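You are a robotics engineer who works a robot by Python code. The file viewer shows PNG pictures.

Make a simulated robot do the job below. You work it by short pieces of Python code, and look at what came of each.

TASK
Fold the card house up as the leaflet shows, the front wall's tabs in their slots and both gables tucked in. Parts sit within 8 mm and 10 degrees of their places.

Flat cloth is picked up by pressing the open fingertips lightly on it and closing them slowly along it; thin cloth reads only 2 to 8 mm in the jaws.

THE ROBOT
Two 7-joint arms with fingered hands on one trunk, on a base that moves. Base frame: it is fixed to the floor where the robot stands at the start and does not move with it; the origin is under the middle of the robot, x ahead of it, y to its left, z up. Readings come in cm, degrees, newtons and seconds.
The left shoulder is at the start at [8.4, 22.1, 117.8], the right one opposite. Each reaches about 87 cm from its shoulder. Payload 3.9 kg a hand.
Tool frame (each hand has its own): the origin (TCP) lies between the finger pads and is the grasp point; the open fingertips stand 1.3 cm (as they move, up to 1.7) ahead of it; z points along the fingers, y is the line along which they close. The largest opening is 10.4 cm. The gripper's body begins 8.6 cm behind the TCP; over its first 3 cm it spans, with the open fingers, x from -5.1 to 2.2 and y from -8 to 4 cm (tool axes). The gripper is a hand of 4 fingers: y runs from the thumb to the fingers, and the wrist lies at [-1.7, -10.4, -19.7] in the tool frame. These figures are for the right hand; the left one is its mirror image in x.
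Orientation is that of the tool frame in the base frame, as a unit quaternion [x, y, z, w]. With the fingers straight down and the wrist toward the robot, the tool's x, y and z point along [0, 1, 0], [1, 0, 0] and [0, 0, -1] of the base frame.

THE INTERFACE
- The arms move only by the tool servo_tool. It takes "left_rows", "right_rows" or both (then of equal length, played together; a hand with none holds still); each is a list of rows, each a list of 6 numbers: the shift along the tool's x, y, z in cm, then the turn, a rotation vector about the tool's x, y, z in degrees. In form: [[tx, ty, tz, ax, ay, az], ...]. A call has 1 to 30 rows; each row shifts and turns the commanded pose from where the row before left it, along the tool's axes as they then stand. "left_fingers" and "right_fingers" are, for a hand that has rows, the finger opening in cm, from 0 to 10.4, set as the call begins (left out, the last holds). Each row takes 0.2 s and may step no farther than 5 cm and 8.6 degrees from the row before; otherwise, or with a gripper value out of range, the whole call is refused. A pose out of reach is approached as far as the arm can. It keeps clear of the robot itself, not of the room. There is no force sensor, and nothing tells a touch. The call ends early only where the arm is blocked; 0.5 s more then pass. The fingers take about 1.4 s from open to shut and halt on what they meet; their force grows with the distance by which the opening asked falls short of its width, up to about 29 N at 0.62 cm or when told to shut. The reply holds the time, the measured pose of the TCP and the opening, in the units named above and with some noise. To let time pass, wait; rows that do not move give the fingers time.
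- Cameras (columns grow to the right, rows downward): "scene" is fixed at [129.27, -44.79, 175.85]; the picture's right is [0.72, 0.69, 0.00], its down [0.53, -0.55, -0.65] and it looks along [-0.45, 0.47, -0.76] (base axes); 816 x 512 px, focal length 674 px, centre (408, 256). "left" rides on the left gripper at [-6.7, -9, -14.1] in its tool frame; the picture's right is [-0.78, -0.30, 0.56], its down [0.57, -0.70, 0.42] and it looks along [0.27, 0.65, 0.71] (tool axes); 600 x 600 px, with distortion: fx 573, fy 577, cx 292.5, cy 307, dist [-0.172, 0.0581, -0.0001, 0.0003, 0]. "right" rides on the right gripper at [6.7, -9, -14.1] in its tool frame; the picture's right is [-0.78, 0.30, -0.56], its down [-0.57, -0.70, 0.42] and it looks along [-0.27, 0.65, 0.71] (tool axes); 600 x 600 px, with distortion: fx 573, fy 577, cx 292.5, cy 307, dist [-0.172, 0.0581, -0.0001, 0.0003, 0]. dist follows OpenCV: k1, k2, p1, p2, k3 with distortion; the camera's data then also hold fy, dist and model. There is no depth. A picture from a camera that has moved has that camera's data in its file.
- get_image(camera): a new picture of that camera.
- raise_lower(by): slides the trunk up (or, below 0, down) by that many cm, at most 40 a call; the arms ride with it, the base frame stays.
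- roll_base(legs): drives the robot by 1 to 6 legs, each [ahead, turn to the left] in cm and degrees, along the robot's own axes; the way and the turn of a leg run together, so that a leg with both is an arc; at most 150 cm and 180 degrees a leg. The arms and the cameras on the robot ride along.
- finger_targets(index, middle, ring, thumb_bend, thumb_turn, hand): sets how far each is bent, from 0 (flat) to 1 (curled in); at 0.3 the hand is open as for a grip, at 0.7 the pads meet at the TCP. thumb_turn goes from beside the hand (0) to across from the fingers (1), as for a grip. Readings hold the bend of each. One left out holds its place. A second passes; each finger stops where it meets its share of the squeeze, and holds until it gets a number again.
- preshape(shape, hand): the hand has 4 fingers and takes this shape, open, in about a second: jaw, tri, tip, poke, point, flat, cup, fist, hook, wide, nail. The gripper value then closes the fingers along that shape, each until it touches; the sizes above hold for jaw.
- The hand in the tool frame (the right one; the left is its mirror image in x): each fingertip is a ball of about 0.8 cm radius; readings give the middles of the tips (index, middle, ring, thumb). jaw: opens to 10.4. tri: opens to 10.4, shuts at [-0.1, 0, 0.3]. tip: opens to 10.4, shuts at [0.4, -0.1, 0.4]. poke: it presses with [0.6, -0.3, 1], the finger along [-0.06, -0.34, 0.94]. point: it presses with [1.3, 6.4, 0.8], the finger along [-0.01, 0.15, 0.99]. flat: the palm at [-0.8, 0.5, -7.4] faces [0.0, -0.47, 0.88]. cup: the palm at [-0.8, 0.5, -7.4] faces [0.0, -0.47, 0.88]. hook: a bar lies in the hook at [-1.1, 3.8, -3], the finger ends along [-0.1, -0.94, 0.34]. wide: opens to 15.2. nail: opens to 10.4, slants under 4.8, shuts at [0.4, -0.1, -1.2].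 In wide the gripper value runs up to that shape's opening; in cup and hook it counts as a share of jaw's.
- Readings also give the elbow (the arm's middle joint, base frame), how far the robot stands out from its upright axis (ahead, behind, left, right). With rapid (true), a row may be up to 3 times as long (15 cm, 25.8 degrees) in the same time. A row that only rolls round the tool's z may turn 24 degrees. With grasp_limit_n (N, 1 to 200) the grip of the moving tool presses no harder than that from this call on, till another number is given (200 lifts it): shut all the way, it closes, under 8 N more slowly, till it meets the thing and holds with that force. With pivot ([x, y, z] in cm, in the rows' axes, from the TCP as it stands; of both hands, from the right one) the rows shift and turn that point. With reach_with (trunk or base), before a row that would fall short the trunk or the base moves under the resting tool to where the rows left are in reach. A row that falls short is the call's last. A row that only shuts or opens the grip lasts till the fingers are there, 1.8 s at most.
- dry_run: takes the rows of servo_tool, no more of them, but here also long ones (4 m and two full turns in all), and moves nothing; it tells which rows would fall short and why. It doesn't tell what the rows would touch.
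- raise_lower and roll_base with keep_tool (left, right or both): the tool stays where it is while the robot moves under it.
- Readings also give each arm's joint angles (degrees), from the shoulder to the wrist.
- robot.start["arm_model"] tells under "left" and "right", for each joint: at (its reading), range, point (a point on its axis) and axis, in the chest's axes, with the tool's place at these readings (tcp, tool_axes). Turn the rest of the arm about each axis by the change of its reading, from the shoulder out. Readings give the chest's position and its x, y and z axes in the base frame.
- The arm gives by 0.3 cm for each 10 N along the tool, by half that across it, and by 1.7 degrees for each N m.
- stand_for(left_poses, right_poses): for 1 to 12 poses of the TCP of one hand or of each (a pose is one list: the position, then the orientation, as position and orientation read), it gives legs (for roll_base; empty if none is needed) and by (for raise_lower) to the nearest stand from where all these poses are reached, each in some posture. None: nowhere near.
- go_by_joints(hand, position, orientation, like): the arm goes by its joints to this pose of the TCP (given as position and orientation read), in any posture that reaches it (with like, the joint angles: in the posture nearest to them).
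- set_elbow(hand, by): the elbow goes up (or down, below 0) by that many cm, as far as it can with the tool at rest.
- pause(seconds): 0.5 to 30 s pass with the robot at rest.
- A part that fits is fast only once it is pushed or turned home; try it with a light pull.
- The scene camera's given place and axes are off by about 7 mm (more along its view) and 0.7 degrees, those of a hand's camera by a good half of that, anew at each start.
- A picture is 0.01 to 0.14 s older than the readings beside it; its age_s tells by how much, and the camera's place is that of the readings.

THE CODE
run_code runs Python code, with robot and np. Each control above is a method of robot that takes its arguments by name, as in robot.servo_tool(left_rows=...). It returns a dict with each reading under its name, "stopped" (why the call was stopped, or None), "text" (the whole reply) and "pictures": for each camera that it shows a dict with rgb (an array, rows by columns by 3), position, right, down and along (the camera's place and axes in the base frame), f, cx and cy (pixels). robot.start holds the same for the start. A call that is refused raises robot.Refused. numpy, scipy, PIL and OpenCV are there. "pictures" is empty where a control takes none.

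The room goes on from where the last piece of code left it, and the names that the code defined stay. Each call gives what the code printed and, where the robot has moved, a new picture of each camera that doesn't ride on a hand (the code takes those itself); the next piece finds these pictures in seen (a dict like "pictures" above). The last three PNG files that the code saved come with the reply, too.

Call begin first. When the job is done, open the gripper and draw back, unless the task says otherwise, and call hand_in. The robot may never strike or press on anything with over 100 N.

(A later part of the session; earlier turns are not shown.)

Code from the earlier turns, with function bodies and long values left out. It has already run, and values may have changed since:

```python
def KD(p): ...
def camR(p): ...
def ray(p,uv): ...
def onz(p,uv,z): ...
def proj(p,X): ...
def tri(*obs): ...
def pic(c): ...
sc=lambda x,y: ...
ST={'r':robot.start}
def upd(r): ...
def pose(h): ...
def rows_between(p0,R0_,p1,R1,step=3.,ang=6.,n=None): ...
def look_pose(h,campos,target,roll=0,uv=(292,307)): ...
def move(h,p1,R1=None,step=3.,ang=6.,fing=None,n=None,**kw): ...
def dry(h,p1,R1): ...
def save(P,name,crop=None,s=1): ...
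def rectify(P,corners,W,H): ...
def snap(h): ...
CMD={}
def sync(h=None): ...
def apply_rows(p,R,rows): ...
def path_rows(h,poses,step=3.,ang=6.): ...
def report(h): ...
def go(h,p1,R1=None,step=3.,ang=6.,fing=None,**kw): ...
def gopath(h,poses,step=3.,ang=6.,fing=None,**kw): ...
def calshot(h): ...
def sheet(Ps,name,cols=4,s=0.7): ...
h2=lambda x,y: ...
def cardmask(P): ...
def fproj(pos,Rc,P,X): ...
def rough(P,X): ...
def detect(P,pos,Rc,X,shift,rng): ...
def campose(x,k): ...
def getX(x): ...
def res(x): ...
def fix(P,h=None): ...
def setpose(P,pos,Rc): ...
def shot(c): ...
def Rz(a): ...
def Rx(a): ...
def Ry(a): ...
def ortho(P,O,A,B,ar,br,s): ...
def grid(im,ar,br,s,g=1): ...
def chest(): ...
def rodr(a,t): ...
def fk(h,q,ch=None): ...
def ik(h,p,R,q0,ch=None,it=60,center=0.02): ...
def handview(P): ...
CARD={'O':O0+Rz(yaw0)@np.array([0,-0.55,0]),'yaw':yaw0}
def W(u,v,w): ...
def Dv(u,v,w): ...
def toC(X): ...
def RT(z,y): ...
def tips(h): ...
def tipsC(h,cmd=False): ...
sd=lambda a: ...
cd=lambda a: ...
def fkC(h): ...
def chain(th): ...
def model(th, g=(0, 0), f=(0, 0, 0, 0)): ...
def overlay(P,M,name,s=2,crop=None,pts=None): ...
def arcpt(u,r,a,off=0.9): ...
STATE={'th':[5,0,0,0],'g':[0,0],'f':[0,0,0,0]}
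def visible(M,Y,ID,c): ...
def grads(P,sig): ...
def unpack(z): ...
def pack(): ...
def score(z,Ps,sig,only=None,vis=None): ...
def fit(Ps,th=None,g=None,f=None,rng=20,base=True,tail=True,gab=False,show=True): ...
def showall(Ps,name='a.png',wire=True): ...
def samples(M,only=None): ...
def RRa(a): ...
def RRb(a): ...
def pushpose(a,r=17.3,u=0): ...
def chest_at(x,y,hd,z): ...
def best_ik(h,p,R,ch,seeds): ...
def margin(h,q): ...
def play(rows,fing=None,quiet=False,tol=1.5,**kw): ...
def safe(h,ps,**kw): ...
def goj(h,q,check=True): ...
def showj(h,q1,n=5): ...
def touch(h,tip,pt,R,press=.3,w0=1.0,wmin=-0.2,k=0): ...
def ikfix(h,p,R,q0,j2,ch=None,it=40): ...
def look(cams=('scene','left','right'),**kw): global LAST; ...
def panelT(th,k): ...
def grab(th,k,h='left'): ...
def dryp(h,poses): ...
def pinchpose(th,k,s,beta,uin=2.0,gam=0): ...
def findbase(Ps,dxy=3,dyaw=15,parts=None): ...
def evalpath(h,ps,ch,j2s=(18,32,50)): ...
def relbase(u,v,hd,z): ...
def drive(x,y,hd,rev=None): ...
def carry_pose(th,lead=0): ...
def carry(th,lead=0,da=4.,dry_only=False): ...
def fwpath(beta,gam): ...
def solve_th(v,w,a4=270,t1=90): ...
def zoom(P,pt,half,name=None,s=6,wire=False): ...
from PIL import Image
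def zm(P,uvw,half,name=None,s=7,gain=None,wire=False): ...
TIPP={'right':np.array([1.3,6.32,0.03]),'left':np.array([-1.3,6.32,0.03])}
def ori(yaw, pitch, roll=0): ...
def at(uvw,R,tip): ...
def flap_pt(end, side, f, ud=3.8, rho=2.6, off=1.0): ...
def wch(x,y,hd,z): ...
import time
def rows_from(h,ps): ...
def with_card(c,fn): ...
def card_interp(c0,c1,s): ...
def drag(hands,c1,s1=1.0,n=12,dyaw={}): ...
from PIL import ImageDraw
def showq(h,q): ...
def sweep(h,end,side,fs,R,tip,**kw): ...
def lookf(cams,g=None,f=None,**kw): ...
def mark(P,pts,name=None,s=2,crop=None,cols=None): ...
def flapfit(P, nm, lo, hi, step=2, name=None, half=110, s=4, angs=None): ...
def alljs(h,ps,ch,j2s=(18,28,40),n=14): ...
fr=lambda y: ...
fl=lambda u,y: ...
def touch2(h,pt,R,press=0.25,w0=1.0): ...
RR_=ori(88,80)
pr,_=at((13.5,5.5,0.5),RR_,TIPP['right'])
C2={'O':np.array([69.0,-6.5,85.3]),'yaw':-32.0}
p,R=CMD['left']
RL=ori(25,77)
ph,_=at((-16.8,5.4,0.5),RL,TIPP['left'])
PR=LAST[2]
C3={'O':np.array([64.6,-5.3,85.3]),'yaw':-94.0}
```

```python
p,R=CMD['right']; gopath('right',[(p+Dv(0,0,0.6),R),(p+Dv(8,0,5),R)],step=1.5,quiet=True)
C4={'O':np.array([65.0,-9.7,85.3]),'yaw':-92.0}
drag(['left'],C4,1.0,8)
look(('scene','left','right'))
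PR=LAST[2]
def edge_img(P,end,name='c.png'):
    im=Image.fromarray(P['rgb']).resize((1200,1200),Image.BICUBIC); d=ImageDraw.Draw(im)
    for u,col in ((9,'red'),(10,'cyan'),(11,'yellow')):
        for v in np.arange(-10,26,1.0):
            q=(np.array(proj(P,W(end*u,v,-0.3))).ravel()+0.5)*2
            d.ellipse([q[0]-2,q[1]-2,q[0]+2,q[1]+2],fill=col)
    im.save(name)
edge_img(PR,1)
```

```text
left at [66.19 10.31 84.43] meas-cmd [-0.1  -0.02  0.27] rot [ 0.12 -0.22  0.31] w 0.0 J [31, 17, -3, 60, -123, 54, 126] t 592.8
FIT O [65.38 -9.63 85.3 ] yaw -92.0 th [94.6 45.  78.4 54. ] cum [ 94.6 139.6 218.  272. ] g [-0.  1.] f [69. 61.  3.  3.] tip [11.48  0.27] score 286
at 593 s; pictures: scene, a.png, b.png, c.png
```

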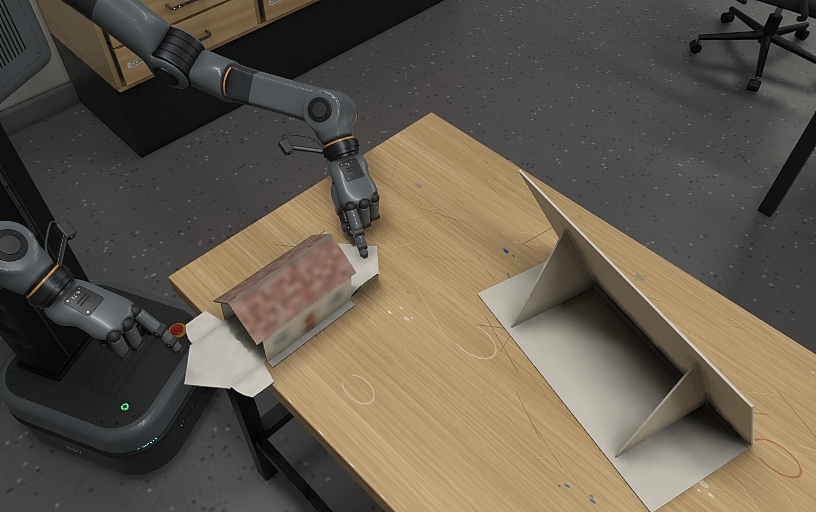

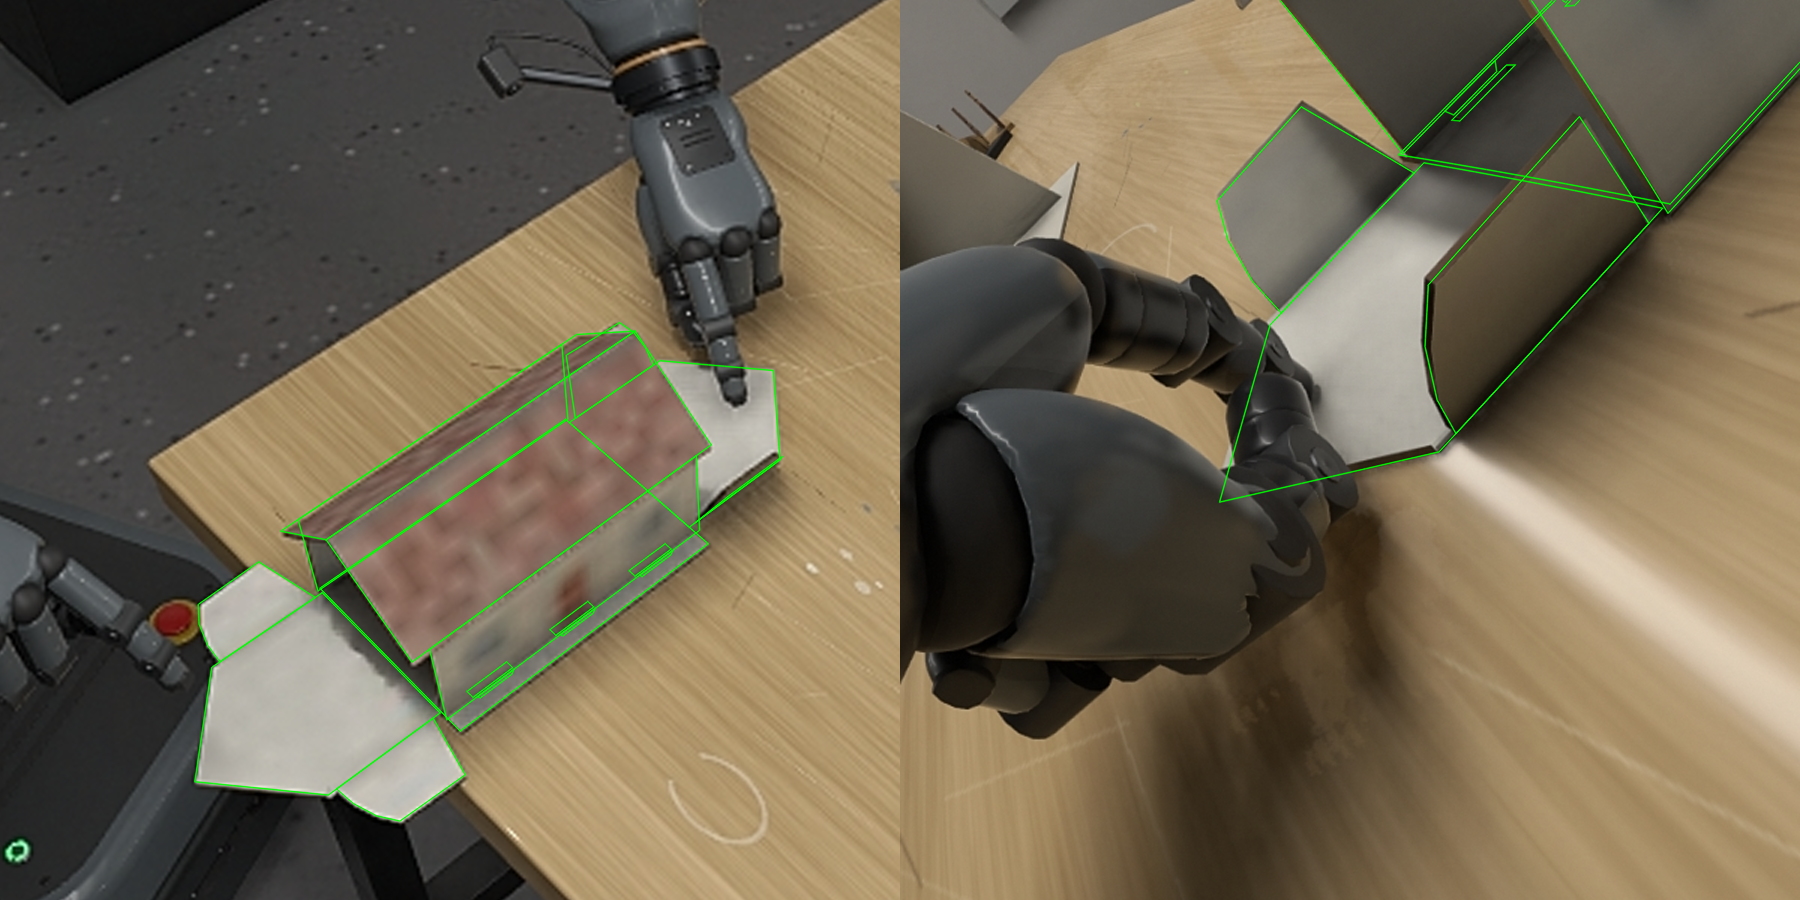

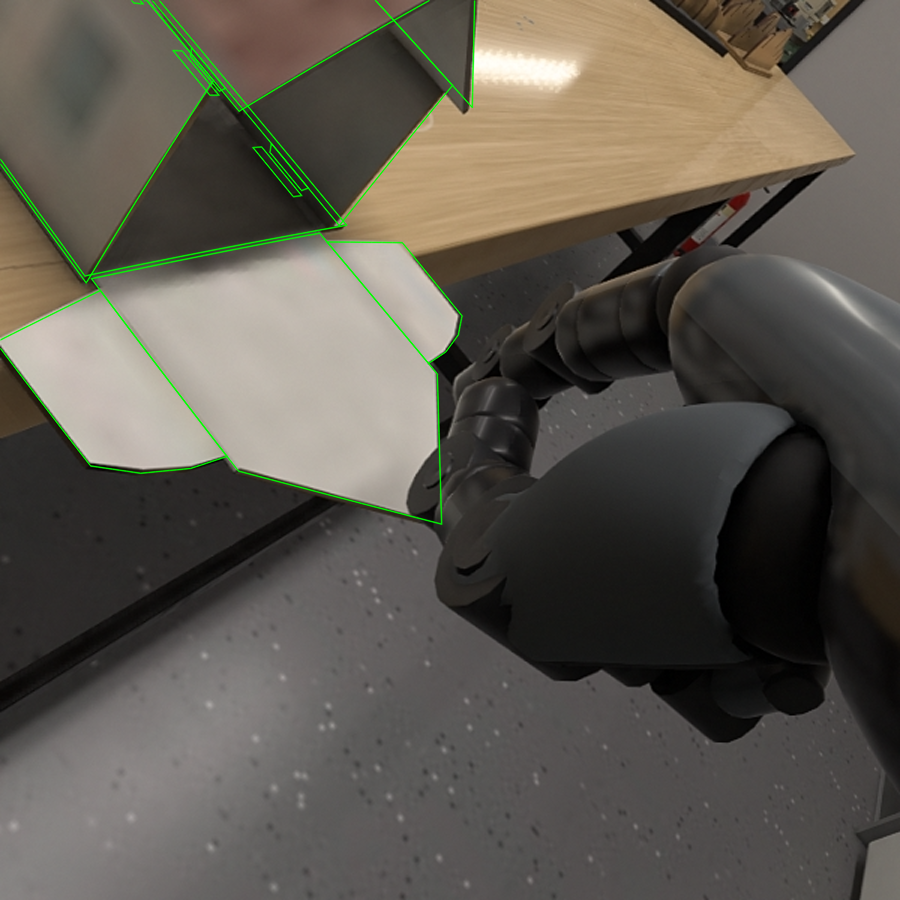

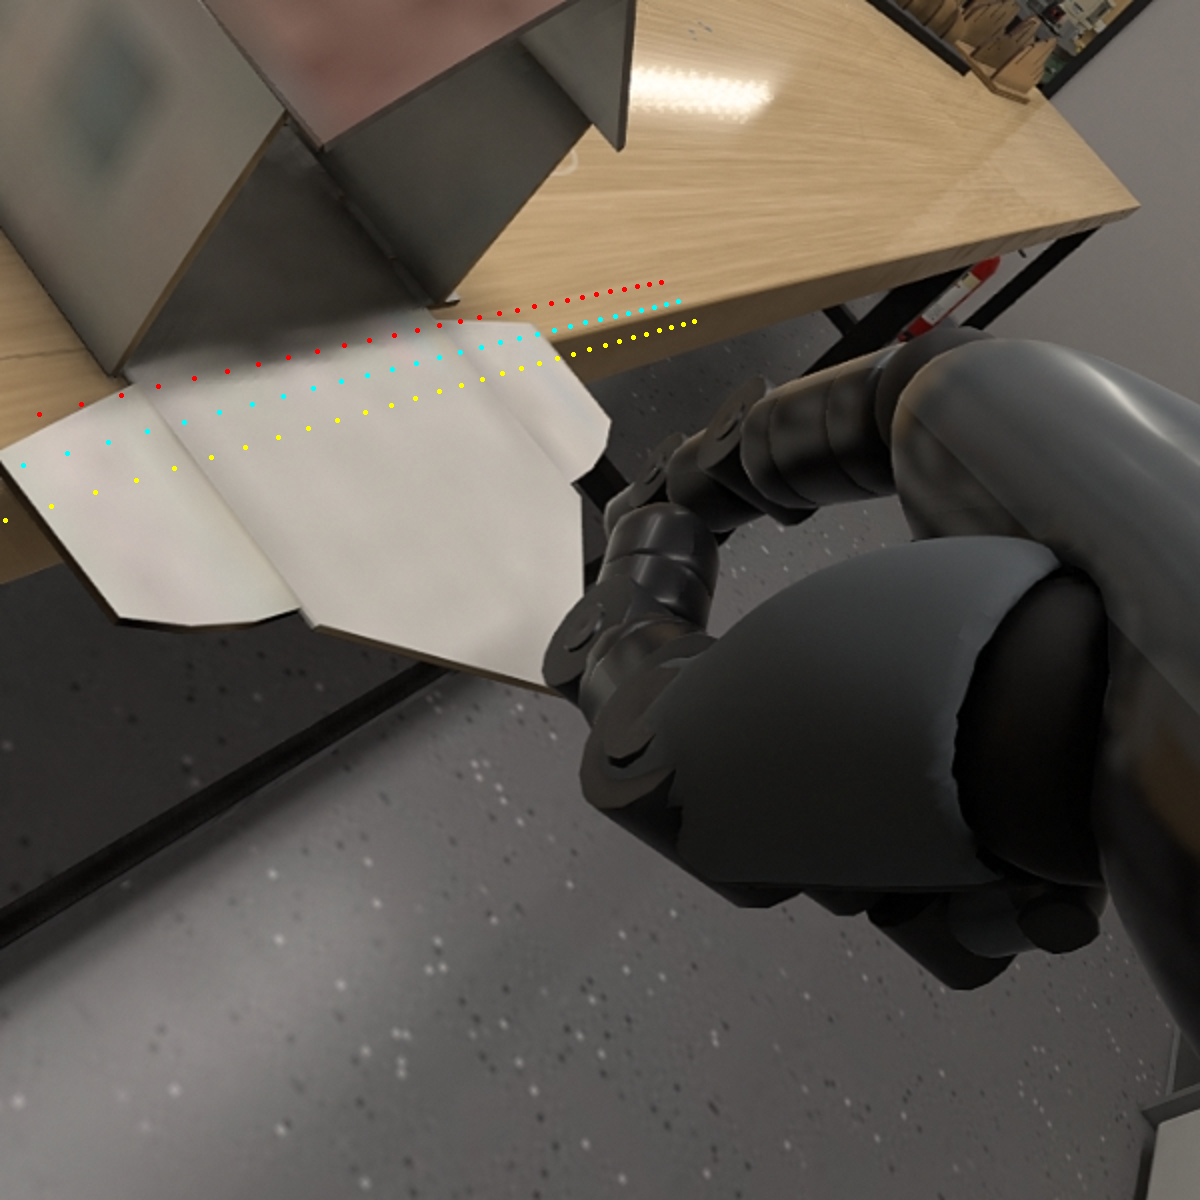

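```python
drag(['left'],{'O':CARD['O']+Dv(-0.55,0,0),'yaw':CARD['yaw']},1.0,3)
p,R=CMD['left']; gopath('left',[(p+Dv(0,0,0.6),R),(p+Dv(-1,0,8),R)],step=1.5,quiet=True)
look(('scene','right'))
p,R=CMD['left']; safe('left',[(p+np.array([-2,0,14]),R),(np.array([55,6,108.]),R@Rx(-20))])
p,R=CMD['right']; safe('right',[(p+np.array([0,-2,10]),R),(np.array([65,-30,104.]),R@Rx(-15))])
drive(35.8,-57.6,56.5); sync(); print(ST['r']['robot x, y, heading'], chest()[0]); report('left'); report('right')
```

```text
left at [66.15 10.6  84.38] meas-cmd [-0.16 -0.28  0.22] rot [-0.01 -0.2  -0.03] w 9.6 J [31, 17, -2, 59, -123, 54, 125] t 593.9
FIT O [65.32 -9.32 85.3 ] yaw -91.3 th [96.  42.7 79.3 54.4] cum [ 96.  138.7 218.1 272.5] g [-0.  1.] f [69. 61.  3.  3.] tip [11.51  0.33] score 241
left at [ 55.06   5.96 108.22] meas-cmd [ 0.06 -0.04  0.22] rot [ 0.05 -0.05  0.1 ] w 0.0 J [14, 21, 9, 111, -116, 68, 146] t 598.0
right at [ 64.96 -30.17 104.06] meas-cmd [-0.04 -0.17  0.06] rot [0.15 0.14 0.1 ] w 0.0 J [-5, 54, -15, 143, 5, -66, 54] t 600.4
[[0, -70.12333252509048], [40.18686476947412, 0], [0, 103.12333252509046]]
None [35.79, -56.92, 55.0] [35.77, -56.95, 122.59]
[35.79, -56.92, 55.0] [ 35.77 -56.95 122.59]
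left at [ 57.65  -3.39 108.14] meas-cmd [0. 0. 0.] rot [0. 0. 0.] w 0.0 J [15, 22, 9, 111, -116, 68, 147] t 610.1
right at [ 85.21 -28.88 104.01] meas-cmd [0. 0. 0.] rot [0. 0. 0.] w 0.0 J [-5, 55, -15, 143, 4, -66, 54] t 610.1
at 610 s; pictures: scene, a.png
```

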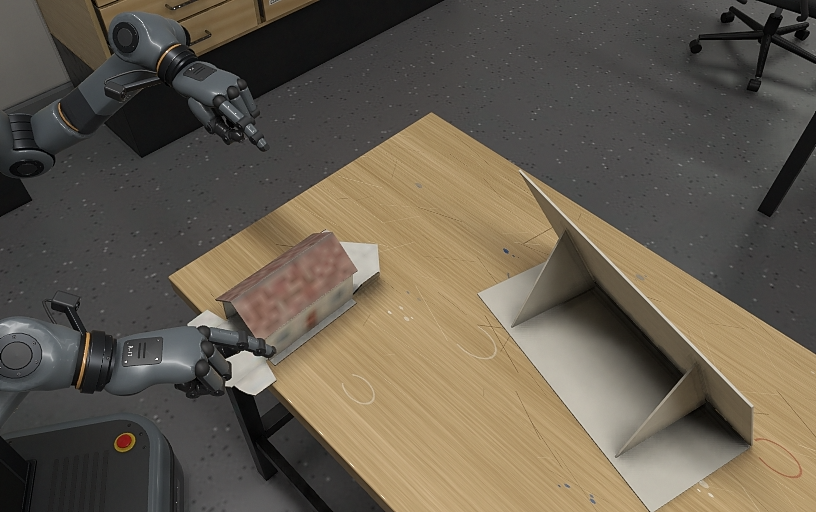

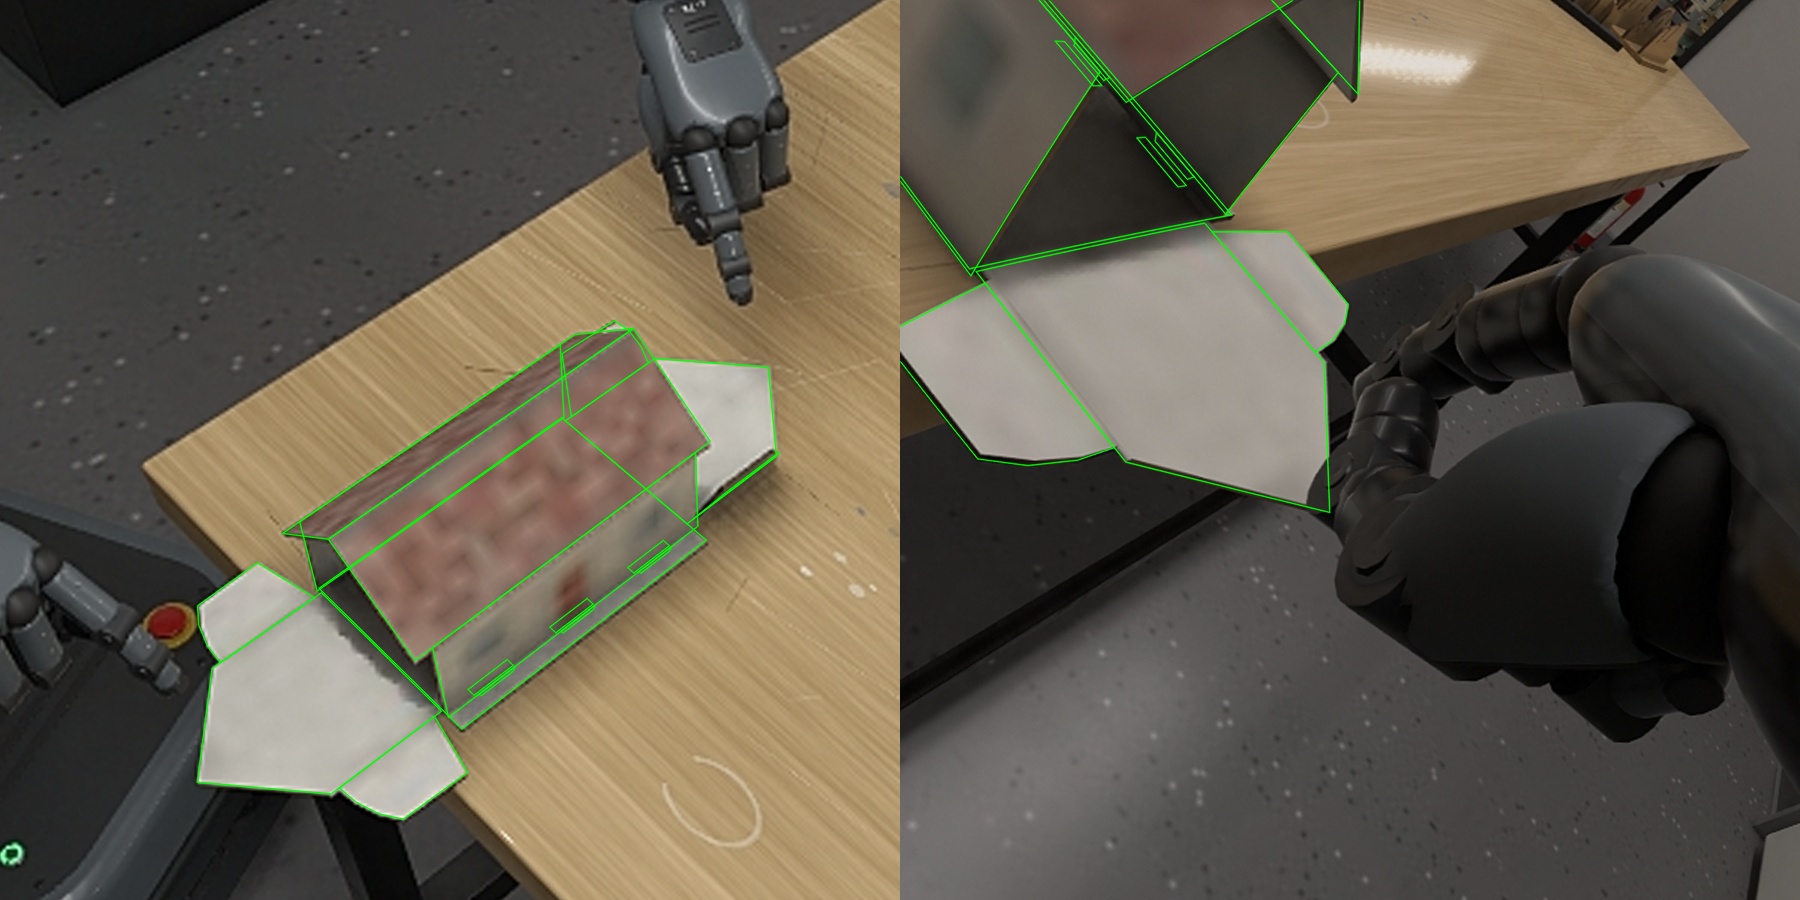

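```python
TR=np.array([0.02,-1.97,0.36])
for z in (122,116):
    ch=(np.array([35.77,-56.95,z]),Rz(55.0)); print(z)
    print(' holdL',alljs('left',[at((9.7,6.0,0.5),ori(153,74),TIPP['left'])],ch,n=8)[:3])
    print(' liftR',alljs('right',[at(flap_pt(1,1,f,ud=3.2,rho=3.0),ori(205,2),TR) for f in (-12,108)],ch,n=8)[:3])
    print(' holdR',alljs('right',[at((9.6,4.5,0.5),ori(188,75),TIPP['right'])],ch,n=8)[:3])
    print(' liftL',alljs('left',[at(flap_pt(1,-1,f,ud=3.0,rho=3.0),ori(138,0),TR) for f in (-12,108)],ch,n=8)[:3])
```

```text
122
 holdL [(21, [30, 18, -80, 104, -21, -94, 93], [30, 18, -80, 104, -21, -94, 93])]
 liftR [(30, [15, 28, -43, 51, 8, 85, 31], [5, 28, -32, 69, -3, 73, 36]), (28, [12, 18, -22, 45, -14, 87, 39], [3, 18, -18, 66, -19, 76, 44]), (27, [26, 40, -76, 58, 39, 88, 17], [12, 40, -50, 74, 19, 73, 23])]
 holdR [(31, [-11, 18, -4, 113, -131, 57, 139], [-11, 18, -4, 113, -131, 57, 139]), (26, [-9, 28, -9, 112, -127, 51, 146], [-9, 28, -9, 112, -127, 51, 146]), (18, [-13, 18, -20, 126, 29, -58, -20], [-13, 18, -20, 126, 29, -58, -20])]
 liftL [(35, [3, 18, -69, 85, 53, 80, -55], [3, 18, -67, 94, 56, 73, -61]), (28, [7, 18, -62, 67, -127, -83, 144], [7, 18, -59, 75, -127, -77, 138])]
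116
 holdL [(14, [34, 18, -77, 112, -17, -101, 89], [34, 18, -77, 112, -17, -101, 89])]
 liftR [(41, [12, 40, -46, 72, 16, 74, 28], [5, 40, -37, 86, 10, 64, 31]), (41, [6, 28, -28, 67, -5, 74, 40], [0, 28, -24, 82, -9, 65, 43]), (37, [5, 18, -14, 64, -21, 78, 48], [-1, 18, -14, 79, -24, 69, 52])]
 holdR [(24, [-8, 18, -1, 120, -133, 67, 146], [-8, 18, -1, 120, -133, 67, 146]), (20, [-6, 28, -5, 120, -129, 61, 152], [-6, 28, -5, 120, -129, 61, 152]), (11, [-3, 40, -11, 119, -125, 53, 161], [-3, 40, -11, 119, -125, 53, 161])]
 liftL [(37, [-7, 18, -60, 99, 46, 67, -57], [-3, 18, -61, 107, 52, 62, -65]), (34, [11, 28, -77, 102, 66, 81, -67], [16, 28, -76, 109, 72, 79, -75]), (26, [20, 28, -79, 81, -107, -89, 131], [24, 28, -79, 88, -102, -86, 124])]
at 610 s; pictures: none, as the robot has not moved
```

```python
RHL=ori(155,74); ph,_=at((9.7,6.0,0.5),RHL,TIPP['left'])
psl=[(ph+Dv(-2,-8,22),ori(145,65)),(ph+Dv(4,-1,12),RHL),(ph+Dv(1,0,2.5),RHL)]
print(dryp('left',psl))
RRf=ori(205,2); kw=dict(ud=3.2,rho=3.0)
pr,_=at(flap_pt(1,1,-12,**kw),RRf,TR)
psr=[(pr+Dv(10,12,16),ori(190,30)),(pr+Dv(8,7,3),RRf),(pr+Dv(4,3,-0.3),RRf)]
print(dryp('right',psr+[(pr,RRf),at(flap_pt(1,1,108,**kw),RRf,TR)]))
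showj('left',[35,18,-75,115,-20,-100,90])
```

```text
left hand would fall short: row 5, 6, 7, 8, 9, 10, 11, 12, 13, 14, 15, 16 (row 5: joint 5, 7 at its end (1 is at the shoulder); short by 1.3 cm and 3.0 degrees; another posture of the arm reaches the last pose; with reach_with the robot looks for a place from which the rows are in reach)
left fingertips at the last pose, as now bent (base frame): [[71.0, -20.3, 88.4], [65.2, -26.5, 91.9], [63.3, -26.1, 92.4], [69.7, -23.9, 90.0]]
every row is in reach
right fingertips at the last pose, as now bent (base frame): [[74.6, -22.0, 96.7], [79.1, -26.4, 89.9], [81.0, -26.1, 89.6], [75.2, -24.7, 93.5]]
tip [ 63.    -3.63 111.81] wrist [ 38.25  -5.46 119.13] elbow [ 18.84 -23.72  97.54]
tip [ 70.49 -13.74 128.71] wrist [ 46.46 -12.17 119.26] elbow [ 21.74 -22.62  98.  ]
tip [ 72.49 -14.09 133.4 ] wrist [ 52.5  -19.79 118.  ] elbow [ 24.34 -21.87  98.57]
tip [ 77.02 -13.21 119.7 ] wrist [ 56.47 -28.13 114.81] elbow [ 26.55 -21.33  99.24]
tip [ 72.07 -19.22  96.97] wrist [ 57.61 -36.79 109.28] elbow [ 28.35 -20.84  99.99]
at 610 s; pictures: scene
```

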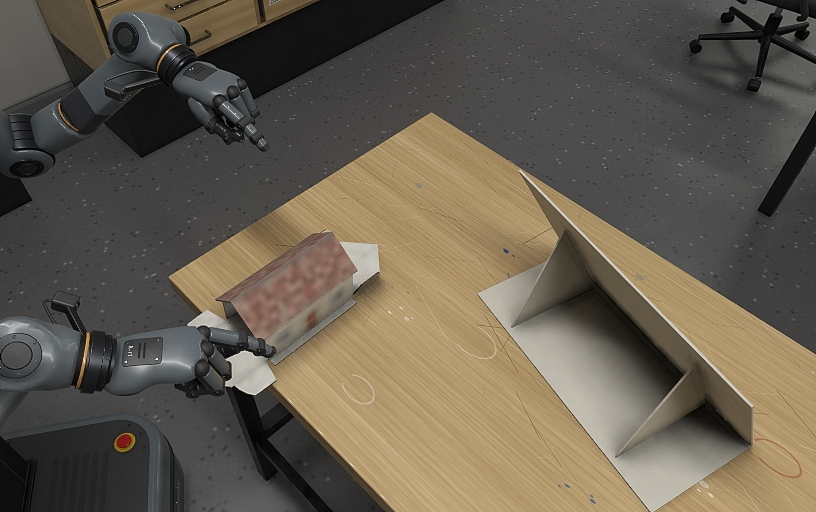

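```python
upd(robot.preshape(shape='jaw',hand='right')); play({'right':[[0]*6]*7},{'right':2.0},quiet=True,grasp_limit_n=25)
safe('right',psr[:2])
p,R=CMD['left']; safe('left',[(p+np.array([0,0,5]),R)])
ch=chest()
L_=alljs('left',[(np.array([60,-10,111.]),ori(140,45))],ch,n=10)
for o in L_: print(o)
q=[o[1] for o in L_ if o[1][5]<0 and abs(o[1][4])<70]
print(q); showj('left',q[0])
```

```text
right at [ 85.39 -29.8   88.73] meas-cmd [-0.04 -0.01  0.17] rot [ 0.43  0.01 -0.2 ] w 2.18 J [10, 41, -43, 56, 14, 91, 34] t 618.6
left at [ 57.77  -3.55 113.34] meas-cmd [ 0.12 -0.16  0.2 ] rot [ 0.02  0.03 -0.08] w 0.0 J [21, 24, 11, 112, -116, 73, 153] t 619.6
(8, [7, 18, -38, 136, -33, -64, 41], [7, 18, -38, 136, -33, -64, 41])
(7, [12, 28, -41, 137, -31, -67, 51], [12, 28, -41, 137, -31, -67, 51])
(6, [19, 40, -46, 138, -28, -71, 63], [19, 40, -46, 138, -28, -71, 63])
(6, [145, 40, -134, 138, -156, 75, -30], [145, 40, -134, 138, -156, 75, -30])
[[7, 18, -38, 136, -33, -64, 41], [12, 28, -41, 137, -31, -67, 51], [19, 40, -46, 138, -28, -71, 63]]
tip [ 63.13  -3.71 116.8 ] wrist [ 38.39  -5.51 124.15] elbow [ 20.01 -20.59  99.44]
tip [ 65.99 -13.3  129.15] wrist [ 41.1  -11.03 122.47] elbow [ 19.94 -22.54  98.13]
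tip [ 62.72 -13.74 137.1 ] wrist [ 42.72 -15.98 120.85] elbow [ 19.79 -24.68  96.93]
tip [ 61.46  -7.35 132.95] wrist [ 43.8  -20.4  119.28] elbow [ 19.54 -26.99  95.88]
tip [ 63.69  -7.24 115.99] wrist [ 44.7  -24.72 117.74] elbow [ 19.2  -29.44  95.02]
at 620 s; pictures: scene
```

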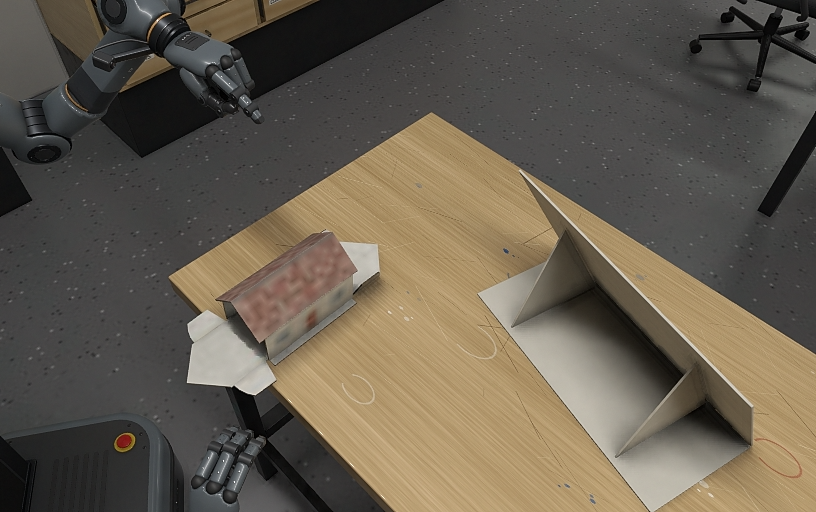

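```python
goj('left',q[0]); sync()
psl=[(ph+Dv(2,-3,17),ori(150,62)),(ph+Dv(3.5,-1,9),RHL),(ph+Dv(1,0,2.5),RHL)]
safe('left',psl)
safe('right',[psr[2]])
lookf(('scene','left','right'))
```

```text
None
left at [ 59.91  -9.72 111.35] meas-cmd [ 0.04 -0.14 -0.14] rot [-0.09 -0.05 -0.02] w 0.0 J [46, 65, -69, 140, -20, -78, 93] t 623.3
left at [ 67.24 -24.7   86.51] meas-cmd [ 0.03  0.33 -0.08] rot [ 0.08  0.1  -0.29] w 0.0 J [40, 19, -85, 107, -12, -101, 101] t 626.3
right at [ 81.5  -25.77  85.23] meas-cmd [-0.02 -0.07 -0.03] rot [-0.42  0.08 -0.28] w 2.18 J [14, 33, -47, 49, 13, 90, 31] t 627.3
FIT O [65.24 -9.29 85.3 ] yaw -91.3 th [96.6 42.7 82.  51.1] cum [ 96.6 139.3 221.2 272.3] g [0. 0.] f [67. 66.  2.  1.] tip [11.39 -0.04] score 297
at 627 s; pictures: scene, a.png, b.png
```

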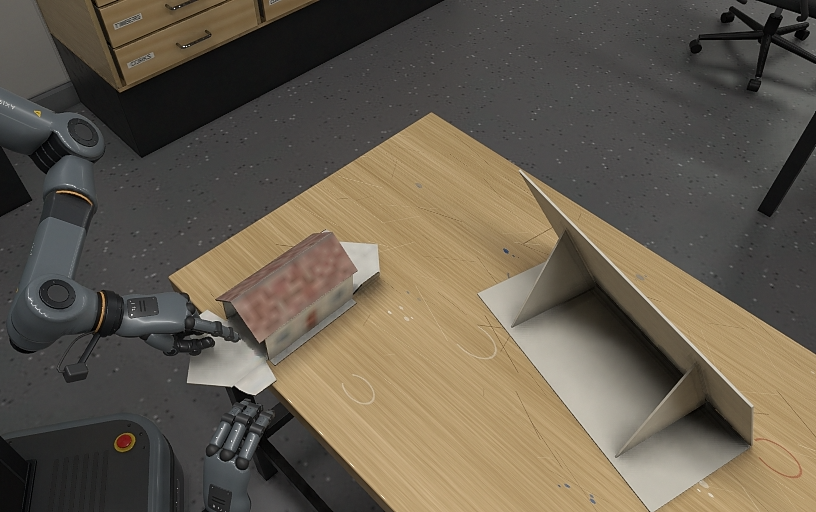

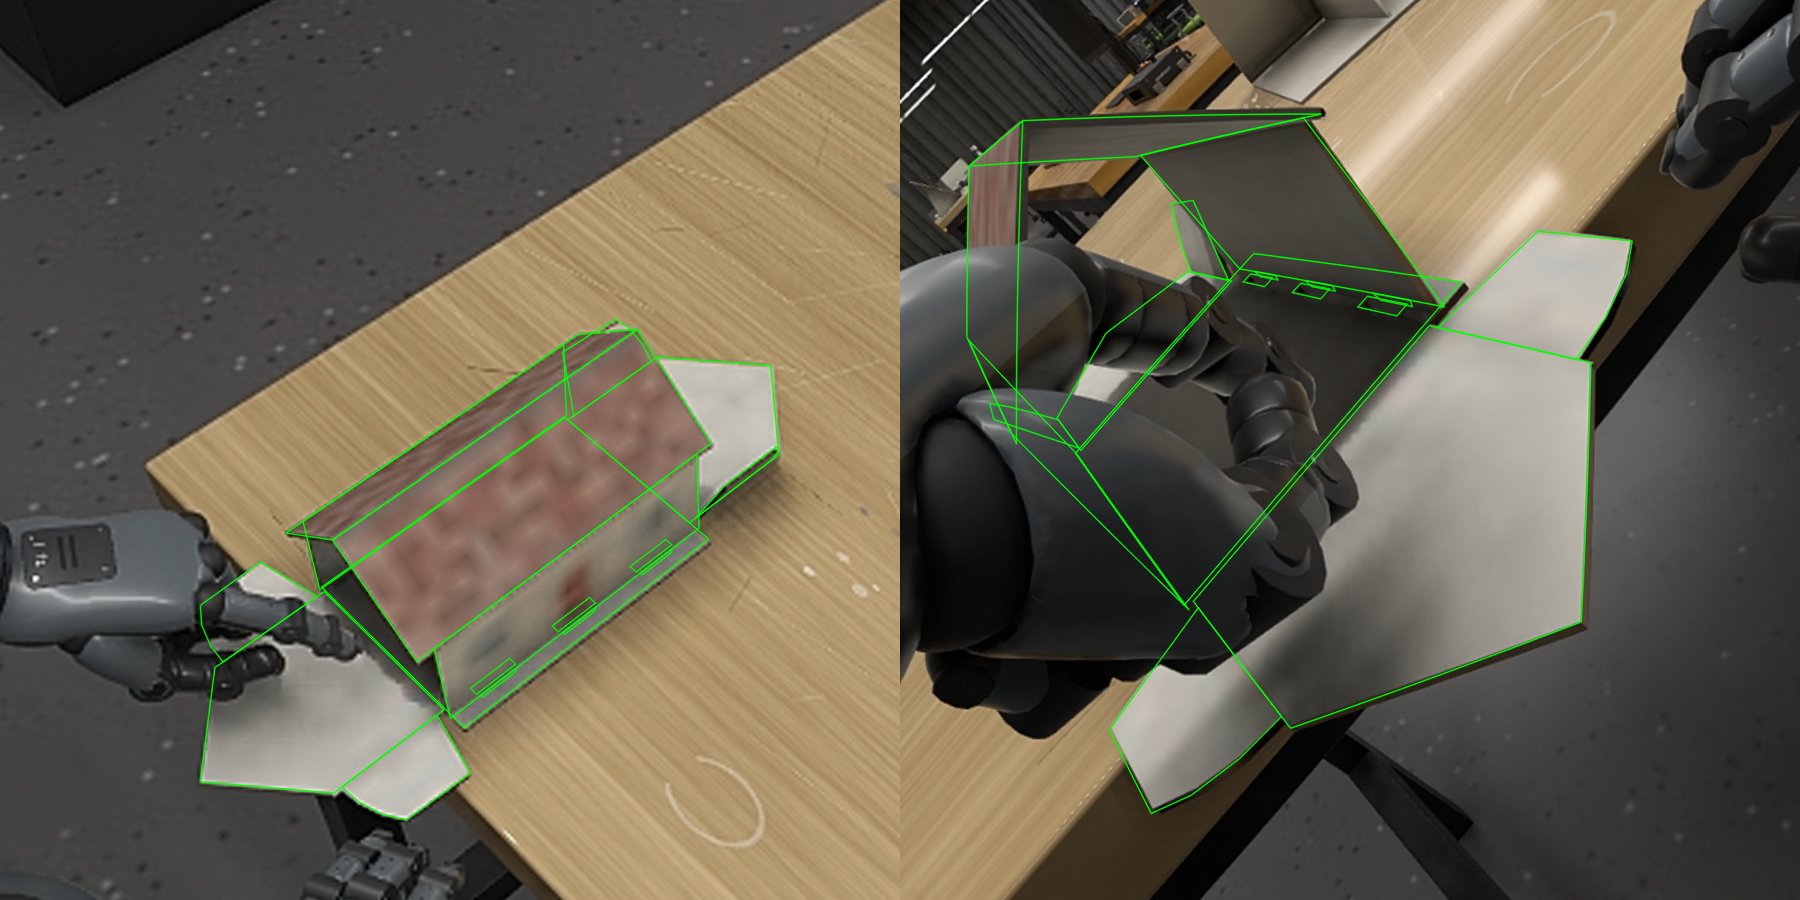

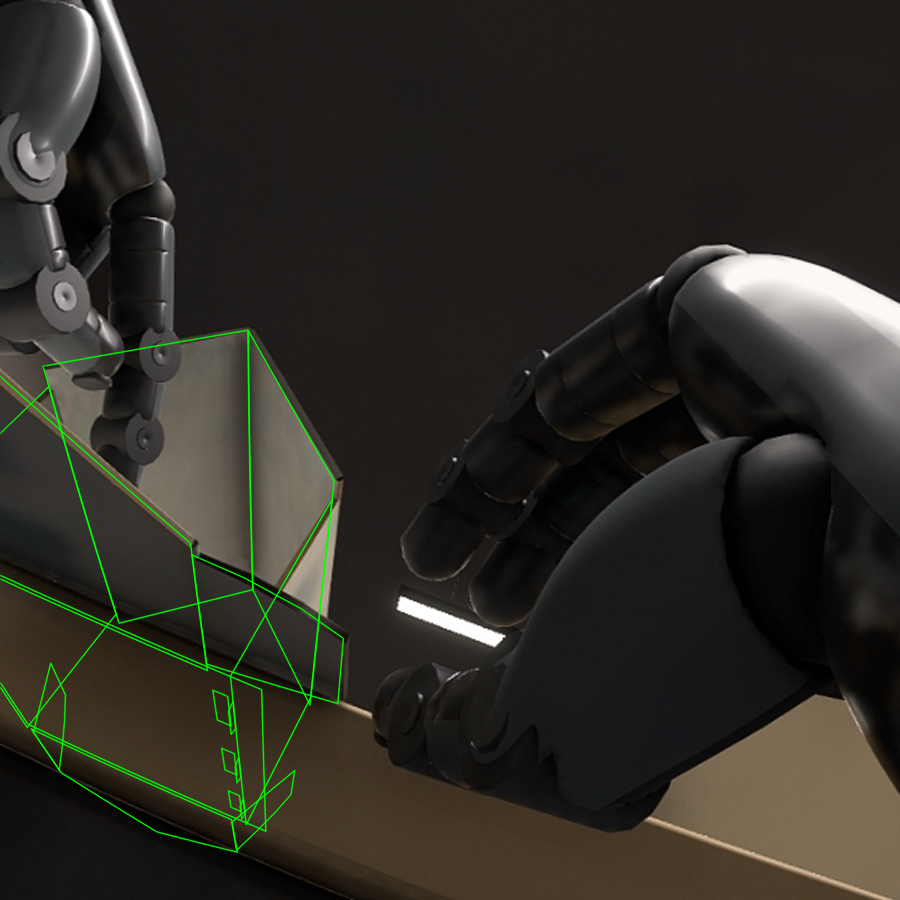

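```python
touch2('left',(9.6,6.0),RHL,0.5); report('left')
TR=tips('right')[3].copy(); kw=dict(ud=3.3,rho=3.0)
pr,_=at(flap_pt(1,1,-12,**kw),RRf,TR)
gopath('right',[(pr+Dv(2,1,-0.1),RRf),(pr,RRf)],step=1.2,quiet=True); print(tipsC('right'))
sweep('right',1,1,np.arange(-4,77,8),RRf,TR,**kw); report('left')
STATE['f']=np.array([67,66,2,60.])
a=flapfit(shot('left'),'fFf',20,100,10,s=3,half=100)
sweep('right',1,1,np.arange(68,19,-8),RRf,TR,**kw)
b=flapfit(shot('left'),'fFf',20,100,10,s=3,half=100)
sweep('right',1,1,np.arange(28,77,8),RRf,TR,**kw)
upd(robot.pause(seconds=25))
sweep('right',1,1,np.arange(68,19,-8),RRf,TR,**kw)
c=flapfit(shot('left'),'fFf',20,100,10,s=3,half=100)
Image.fromarray(np.hstack([a,b,c])).save('c.png')
```

```text
left ['0.70:0.84', '0.55:0.82', '0.40:0.51', '0.25:0.48', '0.10:0.46', '-0.05:0.49']
left at [ 67.08 -23.76  83.88] meas-cmd [-0.08  0.14  0.34] rot [ 0.68 -0.42 -0.12] w 0.01 J [39, 20, -87, 104, -14, -96, 103] t 632.6
[[12.07 12.56  1.93]
 [11.28 14.26  1.88]
 [10.79 16.18  1.86]
 [11.97 13.3  -1.85]]
right at [ 77.38 -21.76  89.55] meas-cmd [-0.09 -0.11 -0.22] rot [-0.48 -0.02 -0.18] w 2.13 J [10, 34, -43, 67, 10, 76, 29] t 636.9
left at [ 67.07 -23.72  83.95] meas-cmd [-0.09  0.18  0.41] rot [ 0.77 -0.54 -0.24] w 0.02 J [39, 20, -87, 104, -14, -97, 103] t 636.9
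right at [ 78.83 -21.82  87.2 ] meas-cmd [-0.11 -0.13  0.01] rot [-0.34  0.1  -0.11] w 2.18 J [14, 32, -45, 56, 12, 82, 30] t 638.6
right at [ 77.37 -21.77  89.67] meas-cmd [-0.1  -0.12 -0.1 ] rot [-0.48 -0.02 -0.18] w 2.16 J [10, 34, -43, 67, 10, 76, 29] t 640.5
right at [ 78.83 -21.87  87.01] meas-cmd [-0.11 -0.18 -0.18] rot [-0.34  0.1  -0.11] w 2.18 J [14, 31, -45, 56, 11, 82, 30] t 667.4
at 668 s; pictures: scene, c.png
```

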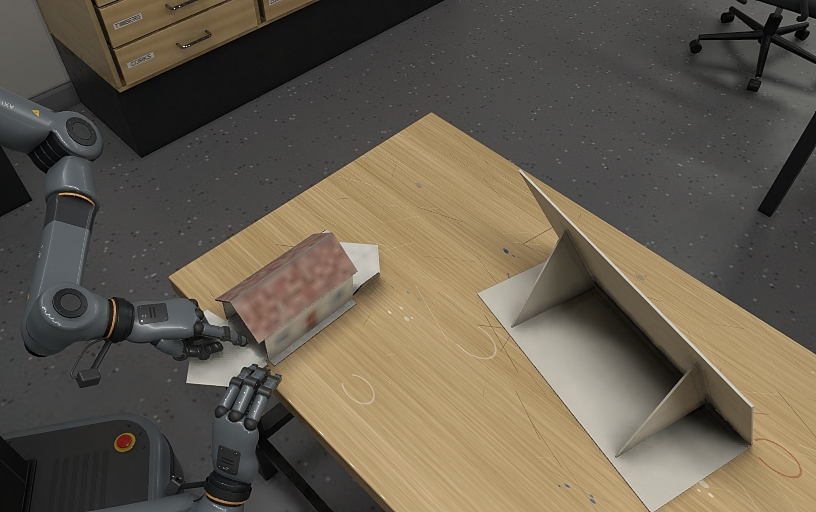

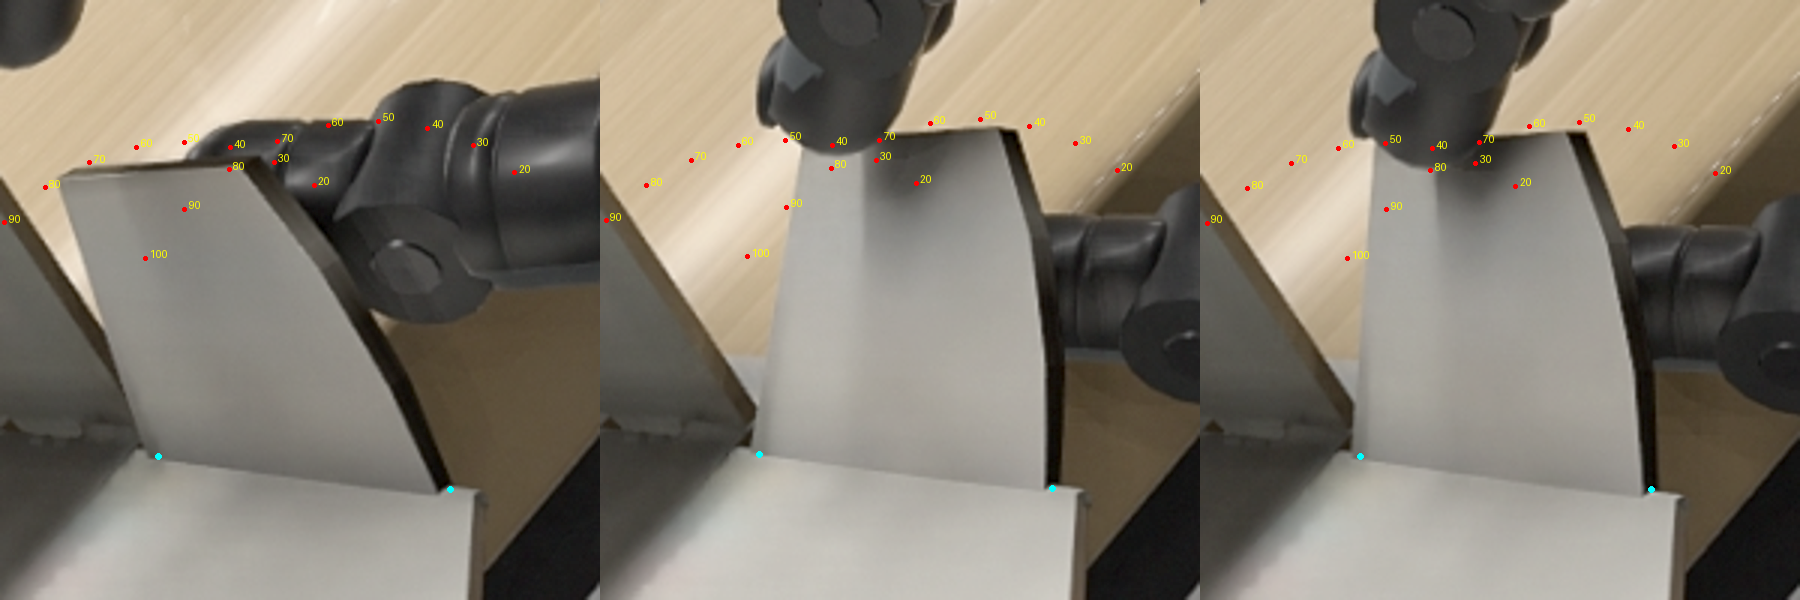

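```python
t0=time.time()
sweep('right',1,1,np.arange(28,77,8),RRf,TR,**kw)
for k in range(3): upd(robot.pause(seconds=30))
a=flapfit(shot('left'),'fFf',20,100,10,s=3,half=100)
sweep('right',1,1,np.arange(68,35,-8),RRf,TR,**kw)
p,R=CMD['right']; go('right',p+Dv(1.5,2,0),R,quiet=True)
b=flapfit(shot('left'),'fFf',20,100,10,s=3,half=100)
upd(robot.pause(seconds=20))
c=flapfit(shot('left'),'fFf',20,100,10,s=3,half=100)
Image.fromarray(np.hstack([a,b,c])).save('c.png'); print(time.time()-t0)
```

```text
right at [ 77.48 -21.65  89.55] meas-cmd [ 0.01  0.   -0.22] rot [-0.48 -0.02 -0.18] w 2.12 J [10, 34, -43, 67, 10, 76, 30] t 669.7
right at [ 78.56 -21.82  88.09] meas-cmd [-0.23 -0.14  0.04] rot [-0.32  0.02 -0.03] w 2.06 J [13, 32, -44, 59, 11, 80, 30] t 761.2
154.53749203681946
at 783 s; pictures: scene, c.png
```

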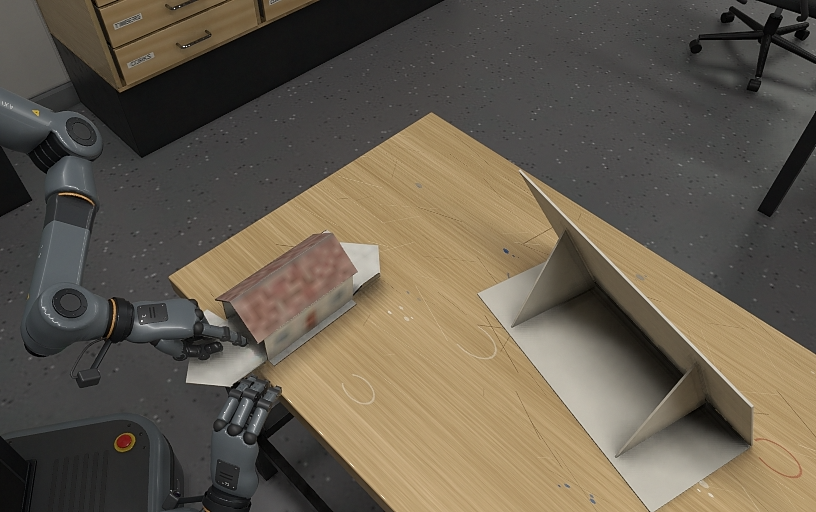

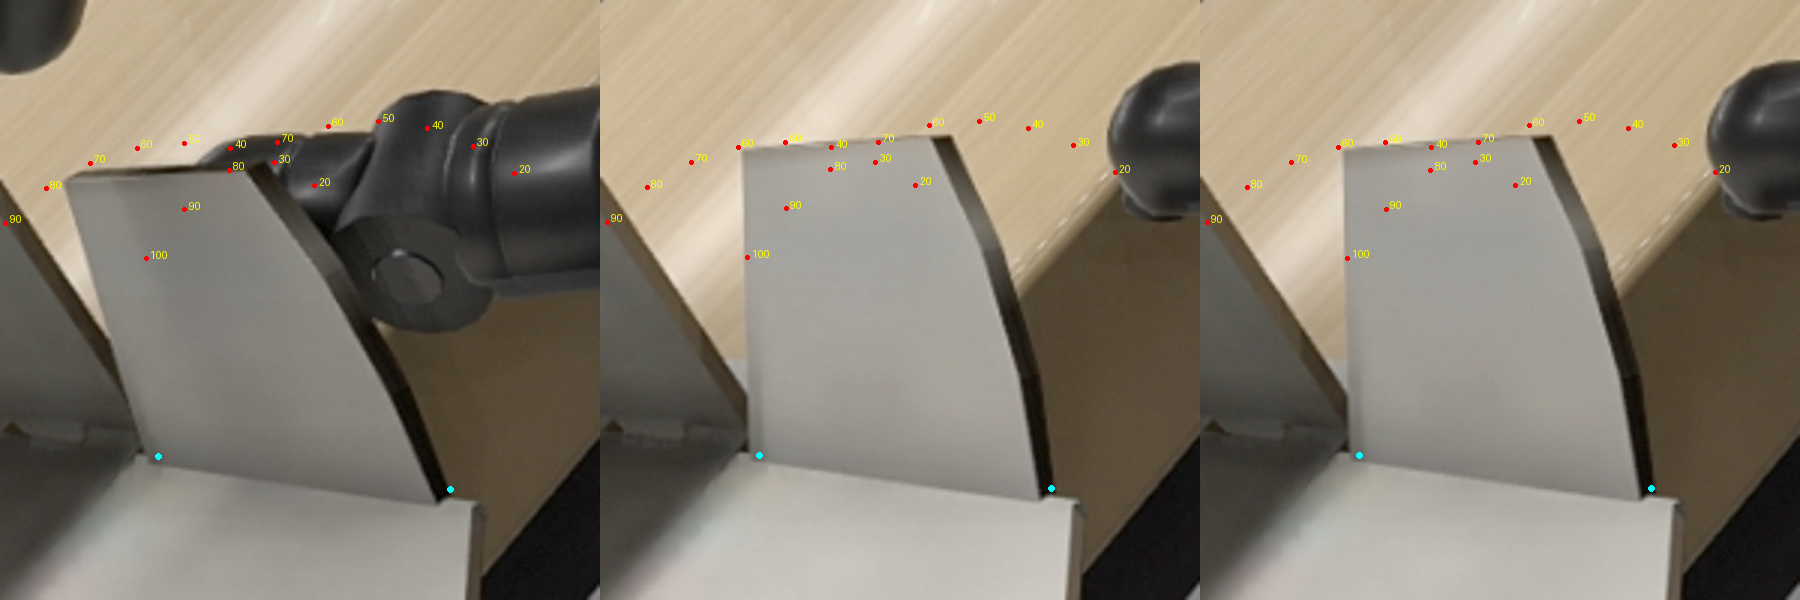

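```python
def bend(h,end,side,f0,f1,R,tip,cam,nm,back=55,kw=None,hold=0):
    kw=kw or {}
    fs=list(np.arange(f0,f1,8))+[f1]
    sweep(h,end,side,fs,R,tip,**kw)
    if hold: upd(robot.pause(seconds=hold))
    a=flapfit(shot(cam),nm,60,140,10,s=4,half=105)
    sweep(h,end,side,list(np.arange(f1-8,back,-8))+[back],R,tip,**kw)
    b=flapfit(shot(cam),nm,60,140,10,s=4,half=105)
    Image.fromarray(np.hstack([a,b])).save('c.png')
STATE['f']=np.array([67,66,2,95.])
pr,_=at(flap_pt(1,1,44,**kw),RRf,TR); go('right',pr,RRf,step=1,quiet=True)
bend('right',1,1,52,119,RRf,TR,'left','fFf',back=68,kw=kw)
```

```text
right at [ 75.07 -21.73  89.97] meas-cmd [-0.13 -0.13 -0.24] rot [-0.31 -0.06 -0.1 ] w 1.94 J [8, 35, -44, 72, 10, 73, 27] t 786.3
right at [ 77.64 -21.78  89.32] meas-cmd [-0.19 -0.12 -0.19] rot [-0.4  0.  -0.2] w 2.1 J [11, 34, -44, 65, 11, 77, 29] t 788.2
at 788 s; pictures: scene, c.png
```

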